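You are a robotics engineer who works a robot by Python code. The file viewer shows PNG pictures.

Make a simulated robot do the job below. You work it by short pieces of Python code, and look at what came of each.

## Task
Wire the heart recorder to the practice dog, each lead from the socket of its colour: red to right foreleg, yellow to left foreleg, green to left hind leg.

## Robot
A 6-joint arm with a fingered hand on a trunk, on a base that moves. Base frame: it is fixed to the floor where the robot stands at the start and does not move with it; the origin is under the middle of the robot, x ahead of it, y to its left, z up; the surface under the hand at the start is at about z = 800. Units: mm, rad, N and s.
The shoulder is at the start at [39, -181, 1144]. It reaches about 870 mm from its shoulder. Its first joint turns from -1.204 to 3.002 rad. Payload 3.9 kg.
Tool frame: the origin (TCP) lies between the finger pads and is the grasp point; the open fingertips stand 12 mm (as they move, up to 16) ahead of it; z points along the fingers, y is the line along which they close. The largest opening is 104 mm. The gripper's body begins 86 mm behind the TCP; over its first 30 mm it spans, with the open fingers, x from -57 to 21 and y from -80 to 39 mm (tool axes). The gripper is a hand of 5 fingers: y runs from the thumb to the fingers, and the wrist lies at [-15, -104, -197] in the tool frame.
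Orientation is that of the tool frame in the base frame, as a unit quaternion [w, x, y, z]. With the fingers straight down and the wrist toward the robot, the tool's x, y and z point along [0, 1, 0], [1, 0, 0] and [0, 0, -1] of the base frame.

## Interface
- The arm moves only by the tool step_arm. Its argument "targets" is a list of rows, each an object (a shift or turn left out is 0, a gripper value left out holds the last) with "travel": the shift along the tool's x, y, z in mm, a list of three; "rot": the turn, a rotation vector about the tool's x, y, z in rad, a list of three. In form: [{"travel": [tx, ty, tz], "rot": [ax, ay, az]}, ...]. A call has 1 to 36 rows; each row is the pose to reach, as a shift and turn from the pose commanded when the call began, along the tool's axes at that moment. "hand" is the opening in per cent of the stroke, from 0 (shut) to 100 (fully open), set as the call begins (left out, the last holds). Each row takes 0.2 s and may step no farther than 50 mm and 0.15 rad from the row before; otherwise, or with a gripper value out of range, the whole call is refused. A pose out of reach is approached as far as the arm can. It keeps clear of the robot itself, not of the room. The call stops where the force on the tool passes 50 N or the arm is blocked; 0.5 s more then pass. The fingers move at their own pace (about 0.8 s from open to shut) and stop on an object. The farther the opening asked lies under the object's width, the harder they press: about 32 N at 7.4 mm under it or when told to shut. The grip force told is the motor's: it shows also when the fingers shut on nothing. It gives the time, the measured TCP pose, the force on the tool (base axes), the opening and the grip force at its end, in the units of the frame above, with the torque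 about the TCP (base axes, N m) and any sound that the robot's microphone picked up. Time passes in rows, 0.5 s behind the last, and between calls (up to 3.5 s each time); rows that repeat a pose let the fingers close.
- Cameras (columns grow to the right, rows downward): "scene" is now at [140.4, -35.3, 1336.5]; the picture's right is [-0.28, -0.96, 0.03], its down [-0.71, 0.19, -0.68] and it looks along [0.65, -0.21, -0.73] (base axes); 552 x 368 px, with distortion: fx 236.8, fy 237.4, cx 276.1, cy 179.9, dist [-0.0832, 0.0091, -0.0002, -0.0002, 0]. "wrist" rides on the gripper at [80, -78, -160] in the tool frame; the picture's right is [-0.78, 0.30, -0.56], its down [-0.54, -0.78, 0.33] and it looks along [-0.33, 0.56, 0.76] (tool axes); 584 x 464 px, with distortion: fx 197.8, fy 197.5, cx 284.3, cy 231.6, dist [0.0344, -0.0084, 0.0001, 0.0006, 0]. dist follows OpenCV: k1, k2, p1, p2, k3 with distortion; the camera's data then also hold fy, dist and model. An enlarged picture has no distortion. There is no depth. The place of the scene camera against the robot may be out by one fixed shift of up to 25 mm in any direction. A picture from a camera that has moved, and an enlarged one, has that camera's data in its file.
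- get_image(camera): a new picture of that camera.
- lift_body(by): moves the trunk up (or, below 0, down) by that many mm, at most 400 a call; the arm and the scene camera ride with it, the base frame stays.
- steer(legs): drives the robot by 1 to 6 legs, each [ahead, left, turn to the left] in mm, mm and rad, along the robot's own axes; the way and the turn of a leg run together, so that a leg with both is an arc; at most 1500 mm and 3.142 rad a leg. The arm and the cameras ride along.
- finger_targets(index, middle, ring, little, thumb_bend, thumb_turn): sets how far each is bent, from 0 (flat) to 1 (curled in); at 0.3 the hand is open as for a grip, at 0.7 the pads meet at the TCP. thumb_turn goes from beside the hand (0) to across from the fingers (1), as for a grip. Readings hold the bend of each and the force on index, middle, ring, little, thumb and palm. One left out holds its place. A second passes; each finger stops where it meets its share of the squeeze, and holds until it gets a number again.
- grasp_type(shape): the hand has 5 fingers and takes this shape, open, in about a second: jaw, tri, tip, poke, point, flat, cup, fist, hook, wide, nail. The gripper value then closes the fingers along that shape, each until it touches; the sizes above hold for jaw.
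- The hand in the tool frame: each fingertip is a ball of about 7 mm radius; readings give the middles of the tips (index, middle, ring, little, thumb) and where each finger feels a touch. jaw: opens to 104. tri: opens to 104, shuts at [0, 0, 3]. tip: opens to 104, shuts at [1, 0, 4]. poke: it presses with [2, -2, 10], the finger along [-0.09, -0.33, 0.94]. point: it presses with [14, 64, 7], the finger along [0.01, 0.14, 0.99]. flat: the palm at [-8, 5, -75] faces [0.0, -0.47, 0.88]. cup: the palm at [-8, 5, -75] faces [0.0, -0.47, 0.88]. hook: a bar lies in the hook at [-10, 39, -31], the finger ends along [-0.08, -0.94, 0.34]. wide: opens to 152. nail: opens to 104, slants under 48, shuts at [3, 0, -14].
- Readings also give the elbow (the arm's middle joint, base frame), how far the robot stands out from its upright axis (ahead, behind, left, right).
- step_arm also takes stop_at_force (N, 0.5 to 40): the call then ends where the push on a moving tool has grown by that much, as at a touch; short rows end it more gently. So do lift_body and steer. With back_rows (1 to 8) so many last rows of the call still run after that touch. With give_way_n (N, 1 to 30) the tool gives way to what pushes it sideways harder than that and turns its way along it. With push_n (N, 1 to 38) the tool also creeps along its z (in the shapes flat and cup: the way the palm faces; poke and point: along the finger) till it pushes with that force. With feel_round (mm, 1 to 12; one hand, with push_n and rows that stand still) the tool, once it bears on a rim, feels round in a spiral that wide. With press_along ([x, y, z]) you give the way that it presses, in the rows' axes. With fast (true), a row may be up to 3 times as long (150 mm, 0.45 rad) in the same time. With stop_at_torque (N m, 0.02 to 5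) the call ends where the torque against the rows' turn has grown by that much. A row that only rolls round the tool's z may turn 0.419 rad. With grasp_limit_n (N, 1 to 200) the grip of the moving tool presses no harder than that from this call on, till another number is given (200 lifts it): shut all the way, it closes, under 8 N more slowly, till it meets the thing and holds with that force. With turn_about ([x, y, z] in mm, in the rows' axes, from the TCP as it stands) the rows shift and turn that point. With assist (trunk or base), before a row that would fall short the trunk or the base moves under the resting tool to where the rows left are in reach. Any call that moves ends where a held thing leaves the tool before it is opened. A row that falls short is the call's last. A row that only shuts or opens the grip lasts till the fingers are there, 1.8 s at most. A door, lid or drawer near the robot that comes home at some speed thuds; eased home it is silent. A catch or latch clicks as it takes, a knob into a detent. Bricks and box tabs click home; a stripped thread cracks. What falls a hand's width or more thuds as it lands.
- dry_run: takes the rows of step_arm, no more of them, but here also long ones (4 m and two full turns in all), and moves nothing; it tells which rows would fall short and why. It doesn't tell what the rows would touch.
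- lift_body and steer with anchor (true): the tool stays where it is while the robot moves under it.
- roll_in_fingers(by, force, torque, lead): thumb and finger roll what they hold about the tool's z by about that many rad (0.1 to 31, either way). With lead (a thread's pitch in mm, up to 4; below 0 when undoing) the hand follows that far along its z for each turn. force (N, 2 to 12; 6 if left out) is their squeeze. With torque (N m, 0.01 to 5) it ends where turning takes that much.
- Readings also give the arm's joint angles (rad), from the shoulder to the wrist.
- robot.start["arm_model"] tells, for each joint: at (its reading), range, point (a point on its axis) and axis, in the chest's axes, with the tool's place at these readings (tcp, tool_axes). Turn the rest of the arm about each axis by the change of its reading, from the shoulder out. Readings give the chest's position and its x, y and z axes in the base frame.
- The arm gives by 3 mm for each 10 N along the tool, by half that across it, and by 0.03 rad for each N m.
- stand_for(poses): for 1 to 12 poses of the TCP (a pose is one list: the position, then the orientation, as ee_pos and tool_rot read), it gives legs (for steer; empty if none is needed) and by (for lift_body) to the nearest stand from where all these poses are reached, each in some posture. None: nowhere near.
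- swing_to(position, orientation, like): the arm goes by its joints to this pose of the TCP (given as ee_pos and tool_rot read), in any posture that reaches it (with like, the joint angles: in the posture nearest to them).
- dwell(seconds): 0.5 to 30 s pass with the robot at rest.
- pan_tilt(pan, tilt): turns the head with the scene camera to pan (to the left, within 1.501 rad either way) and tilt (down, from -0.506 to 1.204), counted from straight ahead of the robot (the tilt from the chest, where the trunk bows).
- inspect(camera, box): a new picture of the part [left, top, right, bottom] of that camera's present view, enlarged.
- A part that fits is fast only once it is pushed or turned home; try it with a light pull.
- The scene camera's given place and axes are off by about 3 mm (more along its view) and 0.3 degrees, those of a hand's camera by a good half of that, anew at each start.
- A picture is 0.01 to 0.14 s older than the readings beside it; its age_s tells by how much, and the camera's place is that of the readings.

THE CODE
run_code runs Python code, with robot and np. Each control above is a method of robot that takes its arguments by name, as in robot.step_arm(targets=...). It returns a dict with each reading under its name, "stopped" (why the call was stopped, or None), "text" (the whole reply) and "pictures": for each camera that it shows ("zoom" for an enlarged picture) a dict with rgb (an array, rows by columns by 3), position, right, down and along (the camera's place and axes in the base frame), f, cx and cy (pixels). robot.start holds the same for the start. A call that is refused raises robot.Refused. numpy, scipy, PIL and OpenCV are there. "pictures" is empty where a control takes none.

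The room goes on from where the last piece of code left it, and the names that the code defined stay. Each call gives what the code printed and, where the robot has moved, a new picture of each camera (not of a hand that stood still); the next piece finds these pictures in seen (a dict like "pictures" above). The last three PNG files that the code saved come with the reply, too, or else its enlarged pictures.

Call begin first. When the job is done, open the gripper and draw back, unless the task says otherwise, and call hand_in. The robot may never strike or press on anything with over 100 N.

Request:
begin()

```text
The code runs in /workdir/runs/start0.
t: 0.0
ee_pos: [296.2, -581.2, 1252.7]
tool_rot: [0.0, 0.707, 0.707, 0.0]
force: [-0.2, -0.9, 1.1]
wrist_torque: [0.0, 0.0, 0.04]
opening: 103.7
grasp_force: 0.1
shape: jaw
bend: [0.3, 0.3, 0.3, 0.3, 0.3, 0.97]
finger forces: [0.1, 0.0, 0.0, 0.0, 0.0, 0.1]
fingertips: [[6.1, 58.4, 3.2], [-10.6, 59.1, 3.9], [-27.9, 58.8, 1.1], [-43.3, 56.4, -18.6], [-0.1, -59.0, 1.8]]
joint angles: [0.983, 1.803, 0.0, 1.585, 1.803, -1.794, 0.009]
elbow: [-0.9, -503.9, 1216.6]
trunk travel left (down, up): [-253.0, 204.0]
robot x, y, heading: [1.3, 2.4, 0.004]
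stands out: [372.0, 284.0, 284.0, 644.0]
chest position: [0.7, -3.8, 1148.5]
chest axes: [[0.9939, 0.0005, -0.1104], [0.0, 1.0, 0.0044], [0.1104, -0.0044, 0.9939]]
head pan, tilt: [-0.288, 0.714]
at 0 s; pictures: scene, wrist
```

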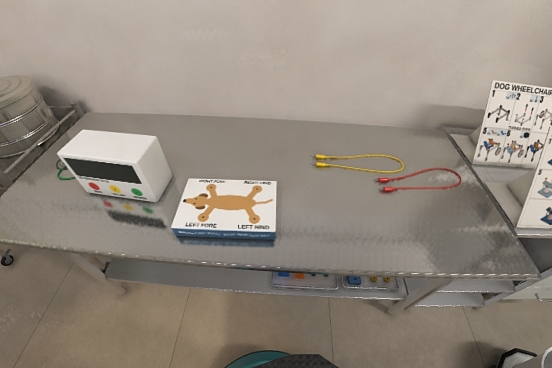

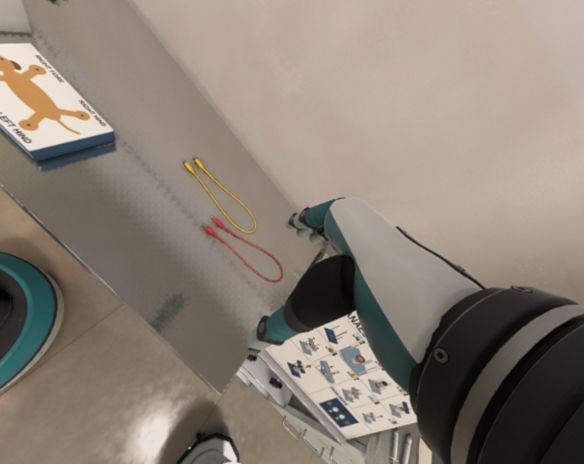

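```python
import numpy as np, cv2, time
from PIL import Image
print(robot.start.keys())
print(robot.start['arm_model'])
for k,v in robot.start['pictures'].items():
    print(k,{a:b for a,b in v.items() if a!='rgb'})
r1=robot.inspect(camera='scene',box=[40,110,190,230])
r2=robot.inspect(camera='scene',box=[160,160,295,255])
r3=robot.inspect(camera='scene',box=[300,120,480,220])
print(r1['text'])
print({a:b for a,b in r1['pictures']['zoom'].items() if a!='rgb'}, r1['pictures']['zoom']['rgb'].shape)
```

```text
dict_keys(['stopped', 'text', 't', 'ee_pos', 'tool_rot', 'force', 'wrist_torque', 'opening', 'grasp_force', 'shape', 'bend', 'finger forces', 'fingertips', 'joint angles', 'elbow', 'trunk travel left (down, up)', 'robot x, y, heading', 'stands out', 'chest position', 'chest axes', 'head pan, tilt', 'pictures', 'arm_model'])
{'at': [0.98262, 1.80327, 0.0, 1.58406, 1.80327, -1.7942, 0.0096], 'range': [[-1.15192, 2.96706], [-0.40143, 2.56563], [0.0, 0.0], [0.03491, 2.51327], [-2.86234, 2.86234], [-2.00713, 2.00713], [-3.00197, 3.00197]], 'point': [[39.7, -106.5, 1.5], [39.6, -176.2, 1.8], [20.6, -272.8, 14.9], [-7.4, -497.9, 70.4], [41.1, -525.4, 155.2], [156.4, -583.7, 327.2], [194.1, -584.1, 287.2]], 'axis': [[-0.0005, -1.0, 0.0044], [-0.5547, -0.0034, -0.832], [0.0, 0.0, 0.0], [-0.8096, 0.2331, 0.5388], [0.5572, 0.0164, 0.8302], [0.0067, -0.9999, 0.0152], [0.6862, -0.0065, -0.7274]], 'slides': [False, False, False, False, False, False, False], 'tcp': [281.9, -570.4, 142.6], 'tool_axes': [[0.0003, 1.0, -0.0086], [0.9939, 0.0007, 0.1103], [0.1103, -0.0086, -0.9939]]}
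scene {'position': array([ 140.4,  -35.3, 1336.5]), 'right': array([-0.2816, -0.9591,  0.027 ]), 'down': array([-0.707 ,  0.1884, -0.6816]), 'along': array([ 0.6487, -0.2111, -0.7312]), 'f': 236.8, 'cx': 276.1, 'cy': 179.9, 'fy': 237.4, 'dist': array([-0.0832,  0.0091, -0.0002, -0.0002,  0.    ]), 'model': 'radial', 'age_s': 0.033}
wrist {'position': array([ 218.4, -501.1, 1411.9]), 'right': array([ 0.2977, -0.7749,  0.5576]), 'down': array([-0.7757, -0.5368, -0.3317]), 'along': array([ 0.5564, -0.3338, -0.7609]), 'f': 197.8, 'cx': 284.3, 'cy': 231.6, 'fy': 197.5, 'dist': array([ 0.0344, -0.0084,  0.0001,  0.0006,  0.    ]), 'model': 'radial', 'age_s': 0.047}
2.83 times; it has an f, cx and cy of its own
{'position': array([ 140.4,  -35.3, 1336.5]), 'right': array([-0.2816, -0.9591,  0.027 ]), 'down': array([-0.707 ,  0.1884, -0.6816]), 'along': array([ 0.6487, -0.2111, -0.7312]), 'f': 669.3, 'cx': 766.8, 'cy': 216.9, 'age_s': 0.033} (372, 552, 3)
at 0 s; pictures: 002_zoom.png, 003_zoom.png, 004_zoom.png
```

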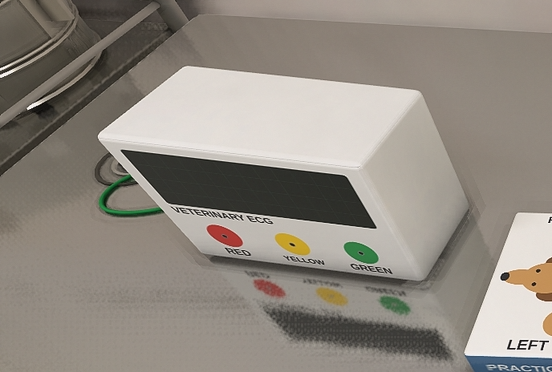

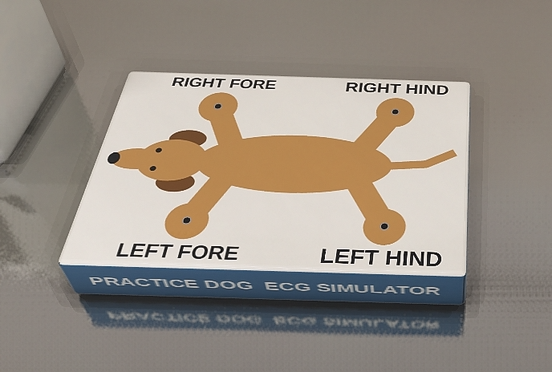

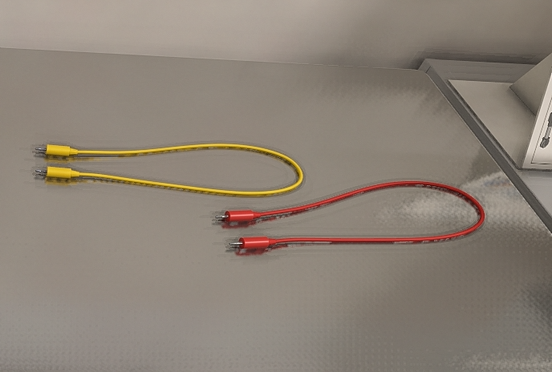

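```python
from scipy.spatial.transform import Rotation as Rot
np.set_printoptions(precision=3,suppress=True,linewidth=150)
def ray(p,u,v):
    f=p['f']; fy=p.get('fy',f)
    if 'dist' in p and p['dist'] is not None:
        K=np.array([[f,0,p['cx']],[0,fy,p['cy']],[0,0,1.]])
        xy=cv2.undistortPointsIter(np.array([[[u,v]]],float),K,np.array(p['dist'],float),None,None,(3,100,1e-9))[0,0]
    else:
        xy=np.array([(u-p['cx'])/f,(v-p['cy'])/fy])
    d=xy[0]*np.array(p['right'])+xy[1]*np.array(p['down'])+np.array(p['along'])
    return np.array(p['position'],float), d/np.linalg.norm(d)
def onz(p,u,v,z):
    o,d=ray(p,u,v); return o+d*(z-o[2])/d[2]
def onplane(p,u,v,P,n):
    o,d=ray(p,u,v); return o+d*np.dot(np.array(P)-o,n)/np.dot(d,n)
def proj(p,X):
    X=np.array(X,float)-p['position']
    x,y,z=X@p['right'],X@p['down'],X@p['along']
    x/=z;y/=z
    if 'dist' in p and p['dist'] is not None:
        k1,k2,p1,p2,k3=p['dist']; r2=x*x+y*y; s=1+k1*r2+k2*r2*r2+k3*r2**3
        x,y=x*s+2*p1*x*y+p2*(r2+2*x*x), y*s+p1*(r2+2*y*y)+2*p2*x*y
    return np.array([p['f']*x+p['cx'],p.get('fy',p['f'])*y+p['cy']])
def tri(obs):
    A=np.zeros((3,3));b=np.zeros(3);R=[]
    for p,u,v in obs:
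        o,d=ray(p,u,v);M=np.eye(3)-np.outer(d,d);A+=M;b+=M@o;R.append((o,M))
    X=np.linalg.solve(A,b)
    return X,[round(float(np.linalg.norm(M@(X-o))),2) for o,M in R]
zR=r1['pictures']['zoom'];zD=r2['pictures']['zoom'];zL=r3['pictures']['zoom']
S0=robot.start['pictures']['scene'];W0=robot.start['pictures']['wrist']
for n,(u,v) in dict(y1=(60,151),y2=(60,173),r1=(240,216),r2=(255,243),yl=(302,175),rl=(484,215)).items():
    print(n,onz(zL,u,v,805))
for n,(u,v) in dict(RF=(218,106),RH=(395,112),LF=(186,220),LH=(384,226),c=(59,264),c2=(466,277)).items():
    print(n,onz(zD,u,v,830))
print(onz(zD,75,294,800),onz(zD,462,304,800))
print(onz(zR,204,252,800),onz(zR,419,287,800),onz(zR,469,208,800))
a=robot.inspect(camera='scene',box=[305,140,397,201])
b=robot.inspect(camera='wrist',box=[165,145,265,245])
c=robot.inspect(camera='wrist',box=[0,30,130,170])
```

```text
y1 [ 675.133 -367.605  805.   ]
y2 [ 639.452 -351.861  805.   ]
r1 [ 524.452 -517.627  805.   ]
r2 [ 485.758 -510.133  805.   ]
yl [ 563.239 -628.424  805.   ]
rl [ 454.03  -787.872  805.   ]
RF [609.513   4.469 830.   ]
RH [ 570.095 -119.857  830.   ]
LF [514.065  34.885 830.   ]
LH [474.942 -90.022 830.   ]
c [501.394 114.374 830.   ]
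c2 [ 423.712 -131.644  830.   ]
[496.6   113.021 800.   ] [ 421.871 -129.167  800.   ]
[716.826 375.928 800.   ] [614.07  166.409 800.   ] [712.889 120.457 800.   ]
at 0 s; pictures: 005_zoom.png, 006_zoom.png, 007_zoom.png
```

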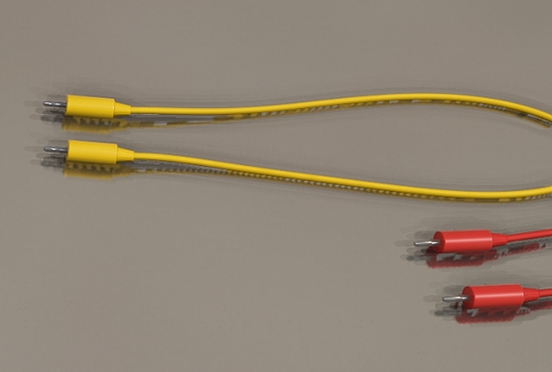

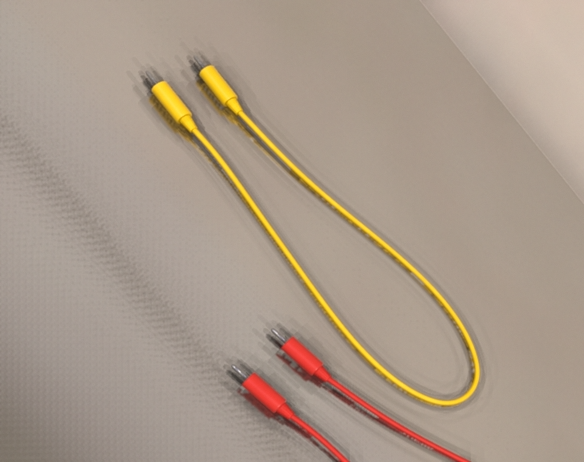

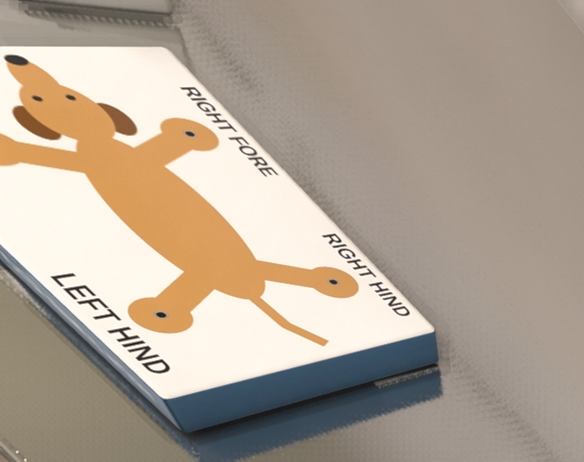

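```python
za=a['pictures']['zoom'];zb=b['pictures']['zoom'];zc=c['pictures']['zoom']
print('RF',tri([(zD,218,106),(zc,190,134)]))
print('RH',tri([(zD,395,112),(zc,333,282)]))
print('LH',tri([(zD,384,226),(zc,161,315)]))
print('y1',tri([(za,91,106),(zb,217,85)]))
print('y2',tri([(za,92,152),(zb,171,101)]))
print('r1',tri([(za,465,241),(zb,302,357)]))
print('r2',tri([(za,497,296),(zb,262,393)]))
print('y1tip',tri([(za,44,103),(zb,196,56)]))
print('y2tip',tri([(za,44,149),(zb,147,70)]))
for u,v in [(44,103),(67,104),(114,108),(131,110),(90,96),(90,118)]:
    print(onz(za,u,v,805))
r=robot.pan_tilt(pan=0.45,tilt=0.7)
print(r['text'])
```

```text
RF (array([615.686,   5.714, 830.419]), [4.92, 4.92])
RH (array([ 576.759, -119.4  ,  829.664]), [4.97, 4.97])
LH (array([479.642, -89.27 , 830.842]), [4.48, 4.48])
y1 (array([ 697.355, -375.231,  792.528]), [5.37, 5.37])
y2 (array([ 661.056, -359.942,  791.454]), [5.62, 5.62])
r1 (array([ 542.262, -534.149,  788.607]), [4.68, 4.68])
r2 (array([ 500.606, -524.668,  791.249]), [4.7, 4.7])
y1tip (array([ 711.004, -350.713,  788.995]), [5.54, 5.54])
y2tip (array([ 672.515, -334.506,  789.914]), [5.91, 5.91])
[ 686.795 -340.604  805.   ]
[ 682.541 -353.422  805.   ]
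[ 672.256 -378.888  805.   ]
[ 668.095 -387.872  805.   ]
[ 685.717 -369.498  805.   ]
[ 667.733 -361.608  805.   ]
t: 1.5
ee_pos: [296.4, -581.1, 1252.9]
tool_rot: [-0.001, 0.707, 0.707, 0.001]
force: [-0.3, -0.3, 0.6]
wrist_torque: [0.02, -0.01, -0.01]
opening: 103.7
grasp_force: 0.0
shape: jaw
bend: [0.3, 0.3, 0.3, 0.3, 0.3, 0.97]
finger forces: [0.0, 0.0, 0.0, 0.0, 0.0, 0.1]
fingertips: [[6.1, 58.4, 3.2], [-10.6, 59.1, 3.9], [-27.9, 58.8, 1.1], [-43.3, 56.4, -18.6], [-0.1, -59.0, 1.8]]
joint angles: [0.977, 1.808, 0.0, 1.583, 1.808, -1.789, 0.009]
elbow: [-3.8, -504.5, 1215.4]
trunk travel left (down, up): [-253.0, 204.0]
robot x, y, heading: [1.3, 2.4, 0.004]
stands out: [372.0, 284.0, 284.0, 644.0]
chest position: [0.7, -3.8, 1148.5]
chest axes: [[0.9939, 0.0005, -0.1103], [0.0, 1.0, 0.0044], [0.1103, -0.0044, 0.9939]]
head pan, tilt: [0.449, 0.702]
at 1 s; pictures: scene, wrist
```

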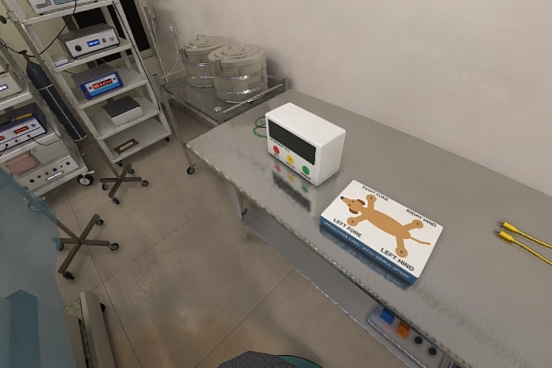

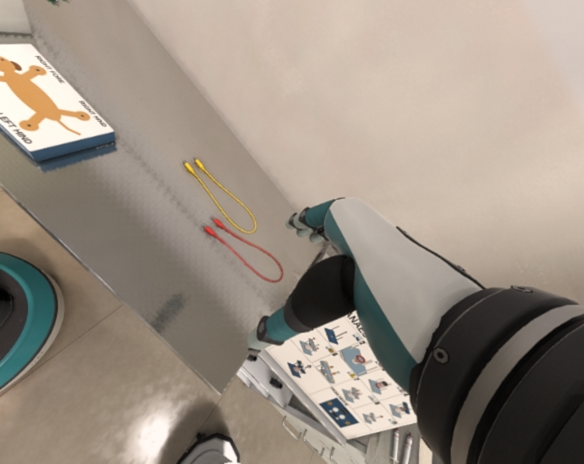

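```python
S1=seen['scene']
for n,(u,v) in dict(FR=(540,278),BR=(440,129),BL=(86,112),F1=(0,239),F2=(270,266)).items(): print(n,onz(S0,u,v,795))
for n,(u,v) in dict(FL=(187,145),BL=(296,89),F=(440,360),B=(550,195)).items(): print(n,onz(S1,u,v,795))
def brief(r):
    print('stop',r.get('stopped'),'| t',r['t'],'pos',r['ee_pos'],'q',r['tool_rot'],'F',r['force'],'T',r['wrist_torque'],'open',r['opening'],'grip',r['grasp_force'])
    print('   joints',r['joint angles'],'base',r['robot x, y, heading'],'trunk',r['trunk travel left (down, up)'],'ff',r['finger forces'])
    for l in r['text'].split('\n'):
        k=l.split(':')[0]
        if k not in robot.start and not l.startswith('at '): print('   >>',l)
for s in ['tri','nail','tip']:
    r=robot.grasp_type(shape=s); print(s,r['bend'],r['fingertips'],r['opening'])
for h in [40,20,12,0]:
    r=robot.step_arm(targets=[{}]*4,hand=h); print(h,r['bend'],r['fingertips'],r['opening'])
r=robot.step_arm(targets=[{}]*4,hand=20)
z=robot.inspect(camera='scene',box=[240,90,360,200])
```

```text
FR [ 117.761 -748.548  795.   ]
BR [ 725.075 -954.831  795.   ]
BL [1235.207  511.705  795.   ]
F1 [603.651 593.624 795.   ]
F2 [359.158 -99.838 795.   ]
FL [637.807 700.243 795.   ]
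BL [1231.114  481.179  795.   ]
F [ 293.274 -198.043  795.   ]
B [ 872.14  -524.821  795.   ]
tri [0.31, 0.3, 0.93, 0.92, 0.3, 0.97] [[7.8, 58.2, 3.1], [-8.9, 59.3, 3.5], [-24.6, -7.4, -51.9], [-35.3, -10.1, -55.5], [-0.1, -59.0, 1.8]] 102.0
nail [0.3, 0.92, 0.95, 0.96, 0.3, 0.97] [[0.4, 58.4, 3.1], [-9.3, -4.0, -44.7], [-24.8, -6.4, -55.0], [-36.0, -9.2, -60.5], [0.2, -60.2, 2.1]] 103.4
tip [0.3, 0.93, 0.95, 0.96, 0.3, 0.97] [[0.4, 58.4, 3.1], [-9.4, -3.6, -46.2], [-24.8, -6.4, -55.0], [-36.1, -8.0, -61.9], [0.2, -60.2, 2.1]] 103.4
40 [0.53, 0.93, 0.95, 0.96, 0.55, 1.0] [[0.1, 27.5, 3.9], [-8.3, -4.1, -47.1], [-24.8, -6.4, -55.0], [-36.1, -8.0, -61.9], [-0.6, -29.3, 3.3]] 38.7
20 [0.62, 0.93, 0.95, 0.96, 0.63, 1.0] [[0.0, 16.9, 4.3], [-8.3, -4.1, -47.1], [-24.8, -6.4, -55.0], [-36.1, -8.0, -61.9], [-0.2, -18.2, 2.3]] 19.8
12 [0.64, 0.93, 0.95, 0.96, 0.65, 1.0] [[0.8, 13.9, 3.9], [-8.3, -4.1, -47.1], [-24.8, -6.4, -55.0], [-36.9, -8.4, -60.7], [-0.4, -14.4, 1.9]] 12.0
0 [0.77, 0.97, 0.99, 1.0, 0.77, 1.0] [[5.8, -16.5, -5.5], [-8.7, -2.0, -54.2], [-25.7, -8.4, -60.3], [-36.2, -7.2, -67.7], [-6.1, 8.7, -4.9]] 0.0
at 13 s; pictures: scene, wrist, 018_zoom.png
```

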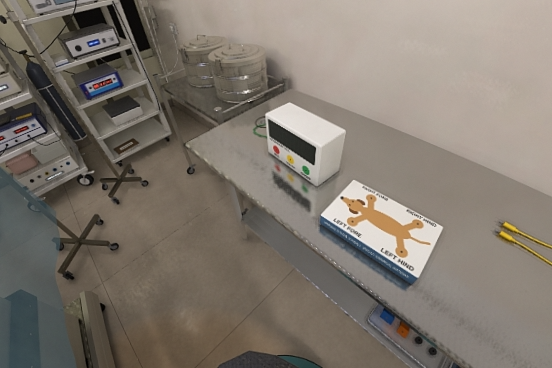

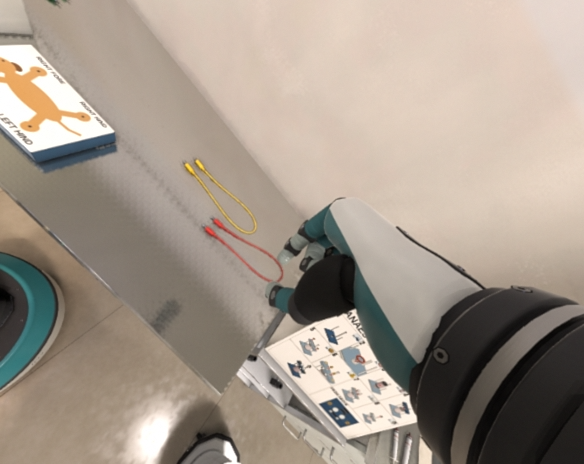

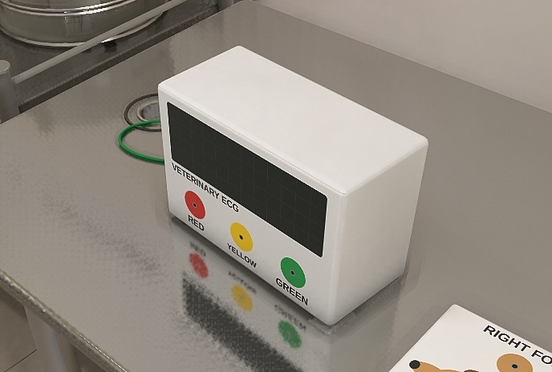

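```python
from scipy.optimize import least_squares
AM=robot.start['arm_model']
last=r
def Rq(q): return Rot.from_quat([q[1],q[2],q[3],q[0]]).as_matrix()
def qR(R):
    q=Rot.from_matrix(R).as_quat(); return [float(q[3]),float(q[0]),float(q[1]),float(q[2])]
def pose(r=None):
    r=r or last; return np.array(r['ee_pos'],float),Rq(r['tool_rot'])
def unit(v): v=np.array(v,float); return v/np.linalg.norm(v)
def rv(v): return Rot.from_rotvec(np.array(v,float)).as_matrix()
def fk(q,chestp,chestR):
    R=np.eye(3);t=np.zeros(3);pts=[]
    for i in range(7):
        ax=np.array(AM['axis'][i]);p=np.array(AM['point'][i])
        pts.append(chestp+chestR@(R@p+t))
        if np.linalg.norm(ax)<.5: continue
        Ri=rv(unit(ax)*(q[i]-AM['at'][i])); ti=p-Ri@p
        t=R@ti+t;R=R@Ri
    return chestp+chestR@(R@np.array(AM['tcp'])+t), chestR@R@np.array(AM['tool_axes']).T, pts
def chest(r=None):
    r=r or last; return np.array(r['chest position']),np.array(r['chest axes']).T
p,R,pts=fk(last['joint angles'],*chest()); print(p,R,np.array(pts))
LO=np.array([a for a,b in AM['range']]);HI=np.array([b for a,b in AM['range']]);IDX=[0,1,3,4,5,6]
def ik(P,Rt,cp,cR,seeds=None,n=12):
    out=[];rng=np.random.default_rng(0)
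    seeds=seeds if seeds is not None else [LO+(HI-LO)*rng.random(7) for _ in range(n)]
    for s in seeds:
        def f(x):
            q=np.zeros(7);q[IDX]=x;p,R,_=fk(q,cp,cR)
            return np.r_[(p-P)/300,Rot.from_matrix(R@Rt.T).as_rotvec()]
        s=np.clip(np.array(s)[IDX],LO[IDX]+1e-4,HI[IDX]-1e-4)
        o=least_squares(f,s,bounds=(LO[IDX],HI[IDX]),max_nfev=60)
        if o.cost<1e-5:
            q=np.zeros(7);q[IDX]=o.x
            if not any(np.abs(q-u).max()<.05 for u in out): out.append(q)
    return out
def rows_to(P,Rt,step=30,rstep=0.1,p0=None,R0=None,hold=0):
    if p0 is None: p0,R0=pose()
    d=R0.T@(np.array(P,float)-p0); w=Rot.from_matrix(R0.T@Rt).as_rotvec()
    n=int(max(1,np.ceil(np.linalg.norm(d)/step),np.ceil(np.linalg.norm(w)/rstep)))
    rows=[{'travel':(d*k/n).tolist(),'rot':(w*k/n).tolist()} for k in range(1,n+1)]
    return rows+[rows[-1]]*hold
def do(name,**kw):
    global last
    r=getattr(robot,name)(**kw)
    if 'ee_pos' in r: last=r
    return r
def move(P,Rt=None,step=30,rstep=0.1,quiet=False,hold=0,**kw):
    if Rt is None: Rt=pose()[1]
    while True:
        rows=rows_to(P,Rt,step,rstep,hold=hold)
        r=do('step_arm',targets=rows[:36],**kw)
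        if len(rows)<=36 or r['stopped']: break
    if not quiet or r['stopped']: brief(r)
    return r
def dry(P,Rt):
    r=robot.dry_run(targets=rows_to(P,Rt,step=60,rstep=0.2)); print(r['text']); return r
def toolR(z,x):
    z=unit(z);x=np.array(x,float);x=unit(x-z*(x@z));return np.c_[x,np.cross(z,x),z]
UP=np.array([0,0,1.])
def graspR(d,a):
    d=unit(d);a=np.radians(a)
    return toolR(d*np.cos(a)-UP*np.sin(a), d*np.sin(a)+UP*np.cos(a))
t0=time.time()
cp,cR=chest()
for nm,P,Rt in [('pick y',[660,-360,805],graspR([.37,.93,0],55)),('pick r',[500,-520,805],graspR([.3,.95,0],55)),('rec',[640,280,840],graspR([.9,-.43,0],55))]:
    print(nm,ik(np.array(P),Rt,cp,cR), robot.stand_for(poses=[list(P)+qR(Rt)])['text'])
print(time.time()-t0)
```

```text
[ 296.771 -573.422 1258.689] [[-0.001  1.     0.001]
 [ 1.     0.001 -0.003]
 [-0.003  0.001 -1.   ]] [[  40.223 -110.287 1145.143]
 [  40.157 -179.988 1145.147]
 [  21.376 -276.112 1161.638]
 [  -2.99  -500.197 1222.698]
 [  55.591 -528.177 1300.705]
 [ 192.196 -587.804 1455.824]
 [ 225.3   -587.96  1411.943]]
pick y [array([ 0.681,  0.464,  0.   ,  1.281,  0.75 , -1.088,  0.422])] legs: []
by: -100.0
pick r [array([ 0.258,  1.037,  0.   ,  0.936, -1.284,  0.945,  2.77 ]), array([ 0.163,  1.137,  0.   ,  1.394,  1.654, -0.829,  0.145])] legs: [[0.0, -75.0, 0.0]]
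by: 0.0
rec [] legs: [[0.0, 375.0, 0.0], [0.0, 0.0, 0.262]]
by: -100.0
1.7748267650604248
at 13 s; pictures: scene, wrist
```

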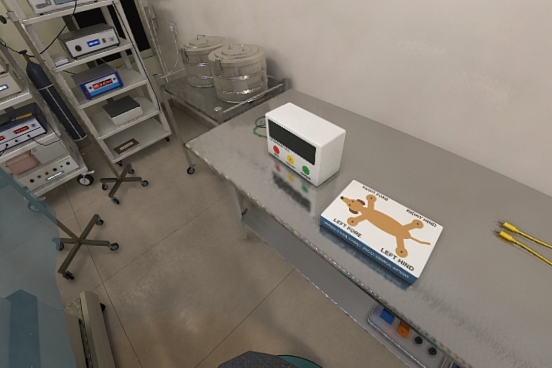

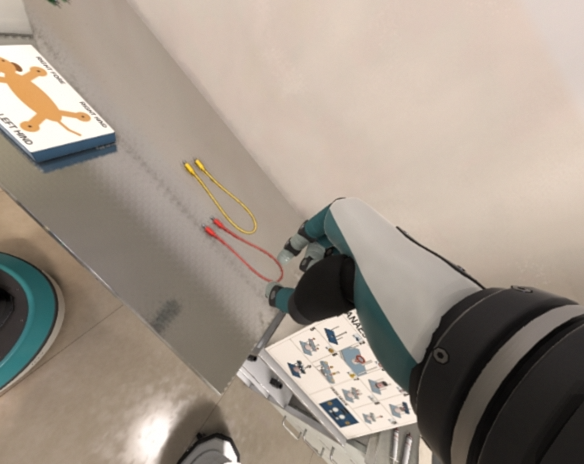

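```python
r=do('pan_tilt',pan=-0.3,tilt=0.7)
Rt=graspR([.37,.93,0],55)
dry([480,-250,1080],Rt)
r=move([480,-250,1080],Rt)
```

```text
would fall short: row 1, 2, 3, 4, 5, 6, 7 (row 1: joint 5 at its end (1 is at the shoulder); short by 36.0 mm and 0.07 rad; another posture of the arm reaches the last pose; with assist the robot looks for a place from which the rows are in reach)
fingertips at the last pose, as now bent (base frame): [[496.0, -254.0, 1076.0], [464.0, -281.0, 1113.0], [454.0, -296.0, 1110.0], [448.0, -308.0, 1109.0], [463.0, -242.0, 1077.0]]
stop None | t 15.6 pos [306.7, -561.1, 1245.0] q [-0.01, 0.714, 0.7, 0.013] F [0.1, 0.2, 0.0] T [0.03, -0.02, -0.02] open 20.6 grip 0.0
   joints [1.138, 1.632, 0.0, 1.665, 1.681, -1.939, 0.14] base [1.4, 2.4, 0.004] trunk [-253.0, 204.0] ff [0.1, 0.0, 0.0, 0.0, 0.0, 0.0]
   >> out of reach, approached as far as the arm can: row 1 (row 1: the arm can't take that pose from this posture; short by 6.0 mm and 0.017 rad)
   >> joints allow a turn about the tool's z of: [0.0, -1.047]
at 16 s; pictures: scene, wrist
```

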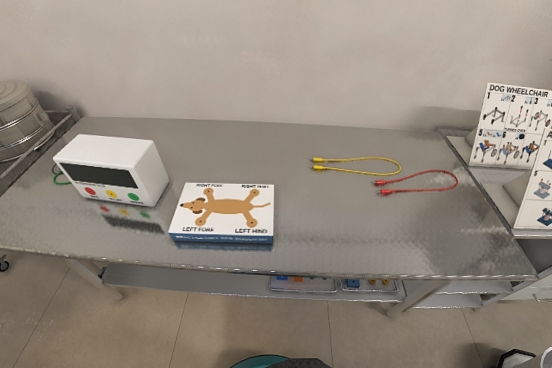

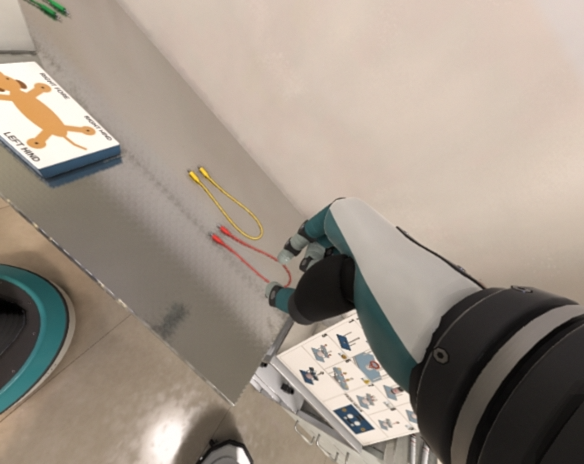

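```python
cp,cR=chest()
for P,a in [([480,-250,1080],55),([480,-250,1000],55),([550,-350,1000],55),([550,-350,950],50),([600,-350,900],50),([500,-500,900],50)]:
    Rt=graspR([.37,.93,0],a)
    sol=ik(np.array(P),Rt,cp,cR,n=20)
    print(P,a)
    for q in sol: print('   ',q,'elbow',fk(q,cp,cR)[2][3].round(),'wrist',fk(q,cp,cR)[2][5].round())
z=robot.inspect(camera='wrist',box=[0,0,100,80])
```

```text
[480, -250, 1080] 55
    [ 0.734  1.081  0.     2.006 -1.912  1.495 -2.087] elbow [ 155. -473. 1036.] wrist [ 337. -328. 1233.]
    [ 0.679  0.855  0.     2.387  1.028 -1.731  1.327] elbow [ 182. -431.  978.] wrist [ 337. -328. 1233.]
    [ 0.132  1.935  0.     2.398  1.167 -0.645  1.783] elbow [  67. -490. 1263.] wrist [ 337. -328. 1233.]
[480, -250, 1000] 55
    [ 0.415  1.2    0.     2.051 -1.942  1.172 -2.06 ] elbow [ 104. -489. 1039.] wrist [ 337. -328. 1153.]
    [-0.098  1.746  0.     2.403  0.797 -0.672  1.883] elbow [  81. -507. 1195.] wrist [ 337. -328. 1153.]
    [ 0.366  0.896  0.     2.413  0.877 -1.473  1.296] elbow [ 121. -439.  952.] wrist [ 337. -328. 1153.]
[550, -350, 1000] 55
    [ 0.575  1.066  0.     1.603 -1.868  1.214 -2.508] elbow [ 138. -471. 1015.] wrist [ 407. -428. 1153.]
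    [ 0.519  0.952  0.     1.998  1.045 -1.342  0.991] elbow [ 143. -451.  980.] wrist [ 407. -428. 1153.]
    [-0.242  1.996  0.     2.014  1.226 -0.264  1.546] elbow [ 115. -482. 1263.] wrist [ 407. -428. 1153.]
    [-0.317  1.987  0.     1.669 -0.722  0.285 -2.853] elbow [ 122. -484. 1254.] wrist [ 407. -428. 1153.]
[550, -350, 950] 50
    [ 0.394  1.077  0.     1.571 -1.756  0.991 -2.571] elbow [ 112. -472. 1002.] wrist [ 402. -440. 1091.]
    [-0.472  1.905  0.     1.763 -0.117  0.084  2.78 ] elbow [ 124. -494. 1219.] wrist [ 402. -440. 1091.]
    [ 0.333  1.     0.     1.976  1.08  -1.082  0.995] elbow [ 108. -459.  977.] wrist [ 402. -440. 1091.]
[600, -350, 900] 50
    [ 0.541  0.829  0.     1.349 -1.92   1.044 -2.753] elbow [ 160. -425.  954.] wrist [ 452. -440. 1041.]
    [-0.763  2.411  0.     1.758  2.003  0.349  1.097] elbow [ 248. -402. 1280.] wrist [ 452. -440. 1041.]
    [ 0.502  0.695  0.     1.734  0.924 -1.188  0.754] elbow [ 164. -393.  921.] wrist [ 452. -440. 1041.]
[500, -500, 900] 50
    [-0.401  1.582  0.     1.34  -0.338  0.518  2.666] elbow [  68. -512. 1133.] wrist [ 352. -590. 1041.]
    [-0.017  1.333  0.     1.233 -0.957  0.749  3.002] elbow [  59. -503. 1063.] wrist [ 352. -590. 1041.]
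at 16 s; pictures: 028_zoom.png
```

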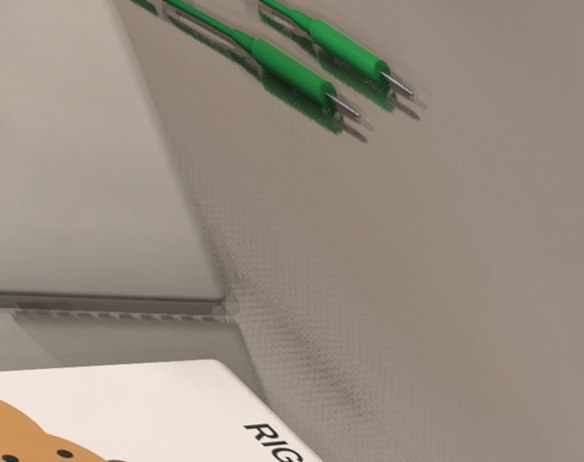

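```python
zg=z['pictures']['zoom']
for u,v in [(358,115),(327,93),(255,48),(412,93),(381,71),(312,28)]: print(onz(zg,u,v,800))
Rt=graspR([.37,.93,0],55)
r=do('swing_to',position=[550,-350,1000],orientation=qR(Rt),like=[0.519,0.952,0,1.998,1.045,-1.342,0.991]); brief(r)
```

```text
[893.353 190.123 800.   ]
[892.918 204.354 800.   ]
[888.142 233.57  800.   ]
[934.04  194.943 800.   ]
[933.265 209.614 800.   ]
[927.671 238.394 800.   ]
stop None | t 18.3 pos [550.3, -348.9, 1000.6] q [-0.17, 0.789, 0.535, 0.25] F [0.9, -0.7, -0.4] T [0.03, 0.04, 0.03] open 20.6 grip 0.1
   joints [0.529, 0.942, 0.0, 2.011, 1.035, -1.361, 1.0] base [1.3, 2.4, 0.004] trunk [-253.0, 204.0] ff [0.0, 0.0, 0.1, 0.1, 0.0, 0.0]
at 18 s; pictures: scene, wrist
```

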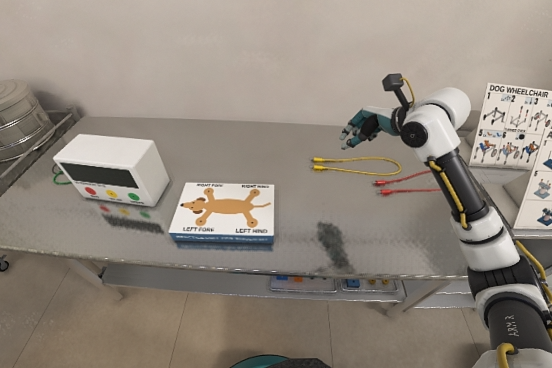

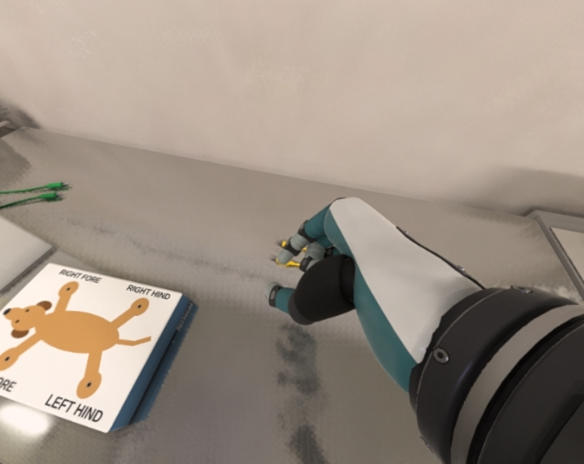

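```python
def Z(cam,box):
    return robot.inspect(camera=cam,box=[float(v) for v in box])['pictures']['zoom']
def Zc(cam,X,half=48,p=None):
    p=p or robot.get_image(camera=cam)['pictures'][cam]
    u,v=proj(p,X);H,W=p['rgb'].shape[:2];hw=half;hh=half*H/W
    u=np.clip(u,hw,W-hw);v=np.clip(v,hh,H-hh)
    return Z(cam,[round(u-hw),round(v-hh),round(u+hw),round(v+hh)])
h1=Z('scene',[325,95,417,156])
h2=Z('wrist',[245,220,342,317])
d2=Z('wrist',[0,255,200,440])
P,R=pose()
for t in last['fingertips']: print(t,proj(h1,P+R@t),proj(h2,P+R@t))
```

```text
[0.0, 16.6, 3.9] [102.5   227.683] [237.555 160.85 ]
[-9.8, -3.2, -47.1] [219.369 188.693] [416.137 214.21 ]
[-25.3, -6.9, -55.1] [261.439 201.627] [513.596 269.448]
[-37.0, -8.2, -62.3] [294.985 207.541] [596.55  303.039]
[0.2, -18.5, 1.9] [115.317 271.973] [187.515 310.15 ]
at 18 s; pictures: 031_zoom.png, 032_zoom.png, 033_zoom.png
```

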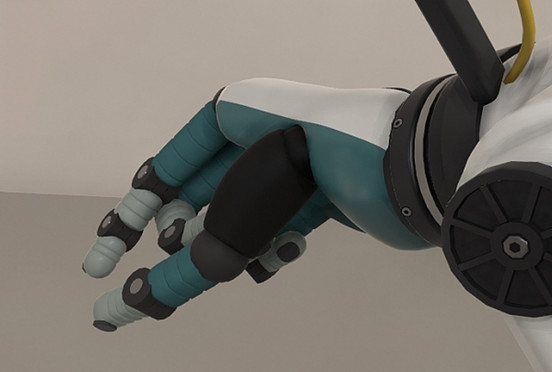

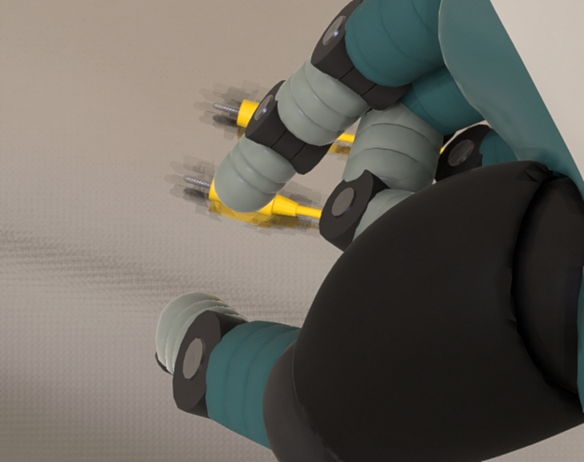

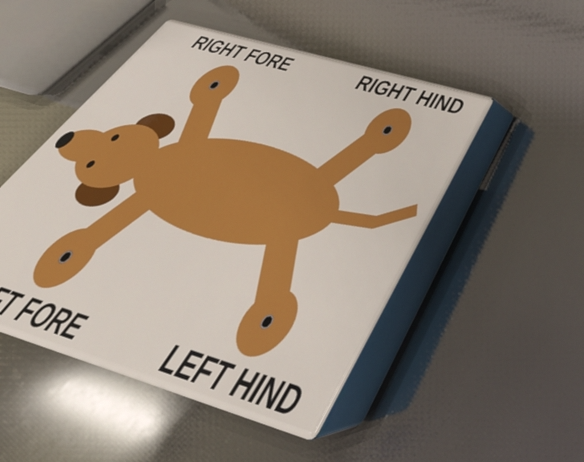

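```python
def hdir(deg): return np.array([np.cos(np.radians(deg)),np.sin(np.radians(deg)),0])
def dogR(hdeg,a):
    h=hdir(hdeg);a=np.radians(a)
    return toolR(-UP*np.cos(a)+h*np.sin(a), -UP*np.sin(a)-h*np.cos(a))
def track(way,q0=None,cp=None,cR=None,verbose=True):
    # follow straight segments with the model, report the joint margins
    q=np.array(last['joint angles'] if q0 is None else q0,float)
    if cp is None: cp,cR=chest()
    p0,R0,_=fk(q,cp,cR)
    for P,Rt in way:
        P=np.array(P,float);w=Rot.from_matrix(R0.T@Rt).as_rotvec()
        n=int(max(2,np.linalg.norm(P-p0)/30,np.linalg.norm(w)/.1));m=9;jump=0;lowel=9e9
        for k in range(1,n+1):
            s=ik(p0+(P-p0)*k/n,R0@rv(w*k/n),cp,cR,seeds=[q])
            if not s:
                if verbose: print('FAIL at',k,'/',n,q)
                return None
            jump=max(jump,np.abs(s[0]-q).max());q=s[0];m=min(m,np.minimum(q-LO,HI-q)[IDX].min());lowel=min(lowel,fk(q,cp,cR)[2][3][2])
        if verbose: print(P.round(),'q',q,'margin %.2f jump %.2f low elbow %.0f'%(m,jump,lowel))
        p0,R0=P,Rt
    return q
cp,cR=chest()
for h in [-90,-60,-45,-30,0,30]:
    print('h',h); track([([520,-100,980],dogR(h,45)),([516,35,860],dogR(h,45))])
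```

```text
h -90
FAIL at 5 / 14 [ 0.772  0.27   0.     2.074  0.28  -1.987  0.471]
h -60
FAIL at 11 / 16 [ 0.748 -0.3    0.     2.096 -0.38  -1.859 -0.475]
h -45
FAIL at 13 / 17 [ 0.7   -0.348  0.     2.167 -0.291 -1.83  -0.726]
h -30
FAIL at 16 / 19 [ 0.657 -0.34   0.     2.239 -0.103 -1.853 -0.958]
h 0
[ 520. -100.  980.] q [ 0.625 -0.159  0.     2.287  0.542 -1.981 -1.383] margin 0.03 jump 0.13 low elbow 868
FAIL at 2 / 6 [ 0.578 -0.301  0.     2.26   0.389 -1.961 -1.515]
h 30
[ 520. -100.  980.] q [ 0.716  0.227  0.     2.081  1.307 -1.905 -1.479] margin 0.10 jump 0.11 low elbow 896
[516.  35. 860.] q [ 0.497 -0.394  0.     1.935  0.579 -1.918 -1.959] margin 0.01 jump 0.13 low elbow 867
at 18 s; pictures: none, as the robot has not moved
```

```python
TR=[]
def rec_trunk():
    cp,cR=chest(); TR.append((last['trunk travel left (down, up)'],cp,np.arcsin(cR[2,0]*-1))); print(TR[-1],last['ee_pos'],last['joint angles'],last['stands out'])
rec_trunk()
DOGV=[S0,zD,zc,d2]
views=[]
def dogview():
    im=robot.get_image(camera='wrist')['pictures']['wrist']
    zz=Zc('wrist',[545,-40,830],half=95,p=im); views.append(zz)
for k in range(2):
    r=do('lift_body',by=100); rec_trunk(); dogview()
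```

```text
([-253.0, 204.0], array([   0.4,   -4.2, 1147.4]), np.float64(0.11183296284481305)) [550.3, -348.9, 1000.6] [0.529, 0.942, 0.0, 2.011, 1.035, -1.361, 1.0] [588.0, 284.0, 284.0, 530.0]
([-353.0, 104.0], array([ -19.7,   -4.9, 1247.5]), np.float64(0.03190541277217417)) [550.0, -350.3, 1099.0] [0.541, 0.81, 0.0, 1.922, 0.96, -1.445, 0.913] [588.0, 284.0, 284.0, 500.0]
([-453.0, 4.0], array([ -29.1,   -5.7, 1347.8]), np.float64(0.0011000002218334542)) [549.1, -349.9, 1199.0] [0.536, 0.771, 0.0, 1.892, 0.93, -1.459, 0.883] [587.0, 284.0, 284.0, 490.0]
at 22 s; pictures: scene, wrist, 036_zoom.png, 039_zoom.png
```

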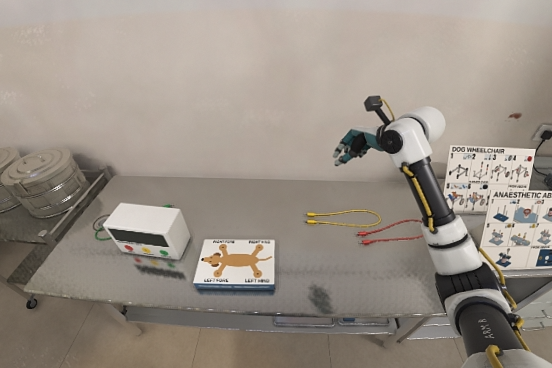

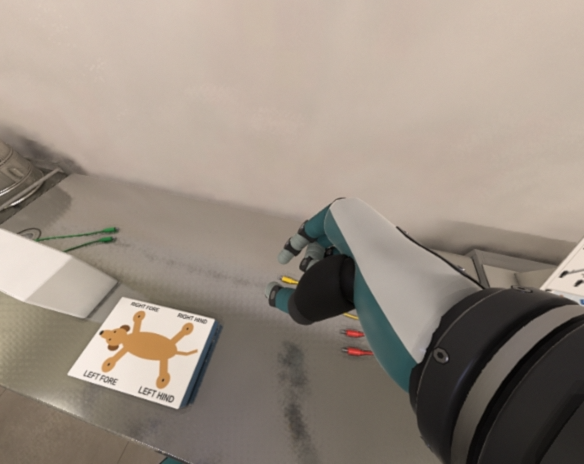

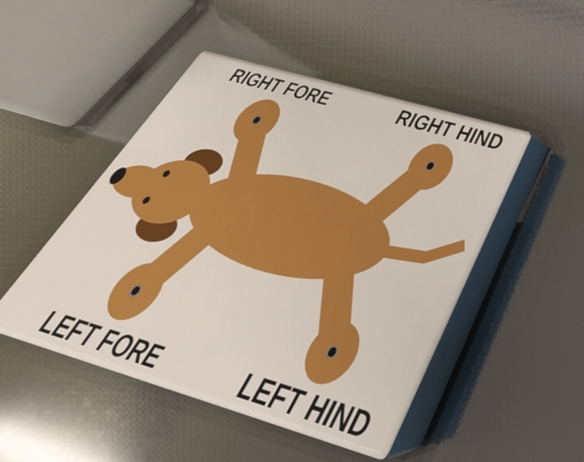

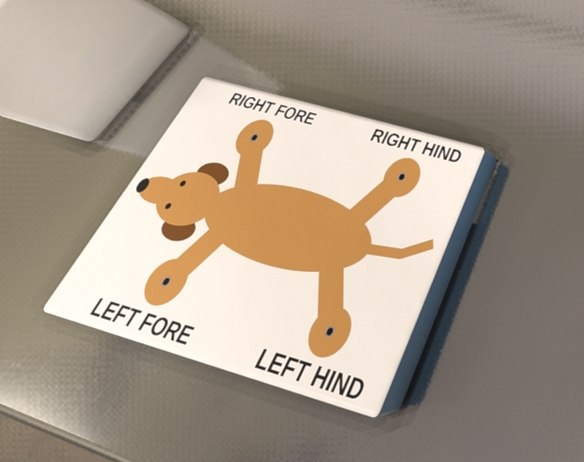

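```python
sviews=[]
def sdog(): sviews.append(Zc('scene',[545,-40,830],half=70))
sdog()
r=do('lift_body',by=-150); rec_trunk()
r=do('lift_body',by=-100,anchor=True); rec_trunk()
r=do('lift_body',by=-80,anchor=True); rec_trunk(); print(r['stopped'],r['elbow']); sdog()
r=do('lift_body',by=130,anchor=True); rec_trunk()
```

```text
([-303.0, 154.0], array([ -12. ,   -4.4, 1201.2]), np.float64(0.06314194846881553)) [548.4, -349.8, 1052.8] [0.536, 0.859, 0.0, 1.96, 0.988, -1.415, 0.946] [587.0, 284.0, 284.0, 512.0]
([-203.0, 254.0], array([  15.5,   -3.5, 1098.4]), np.float64(0.16768472714627533)) [548.0, -350.0, 1052.4] [0.867, 0.96, 0.0, 2.018, 1.145, -1.613, 1.056] [586.0, 284.0, 284.0, 534.0]
([-123.0, 334.0], array([  49.5,   -4.4, 1006.7]), np.float64(0.2947493306283428)) [550.2, -349.6, 1051.7] [1.332, 0.894, 0.0, 1.972, 1.203, -1.925, 1.098] [588.0, 284.0, 284.0, 519.0]
None [280.5, -439.5, 916.3]
([-253.0, 204.0], array([   0.3,   -4.2, 1148.5]), np.float64(0.1112292116406185)) [550.4, -349.9, 1048.5] [0.681, 0.918, 0.0, 1.995, 1.066, -1.504, 1.007] [588.0, 284.0, 284.0, 525.0]
at 31 s; pictures: scene, wrist, 042_zoom.png, 047_zoom.png
```

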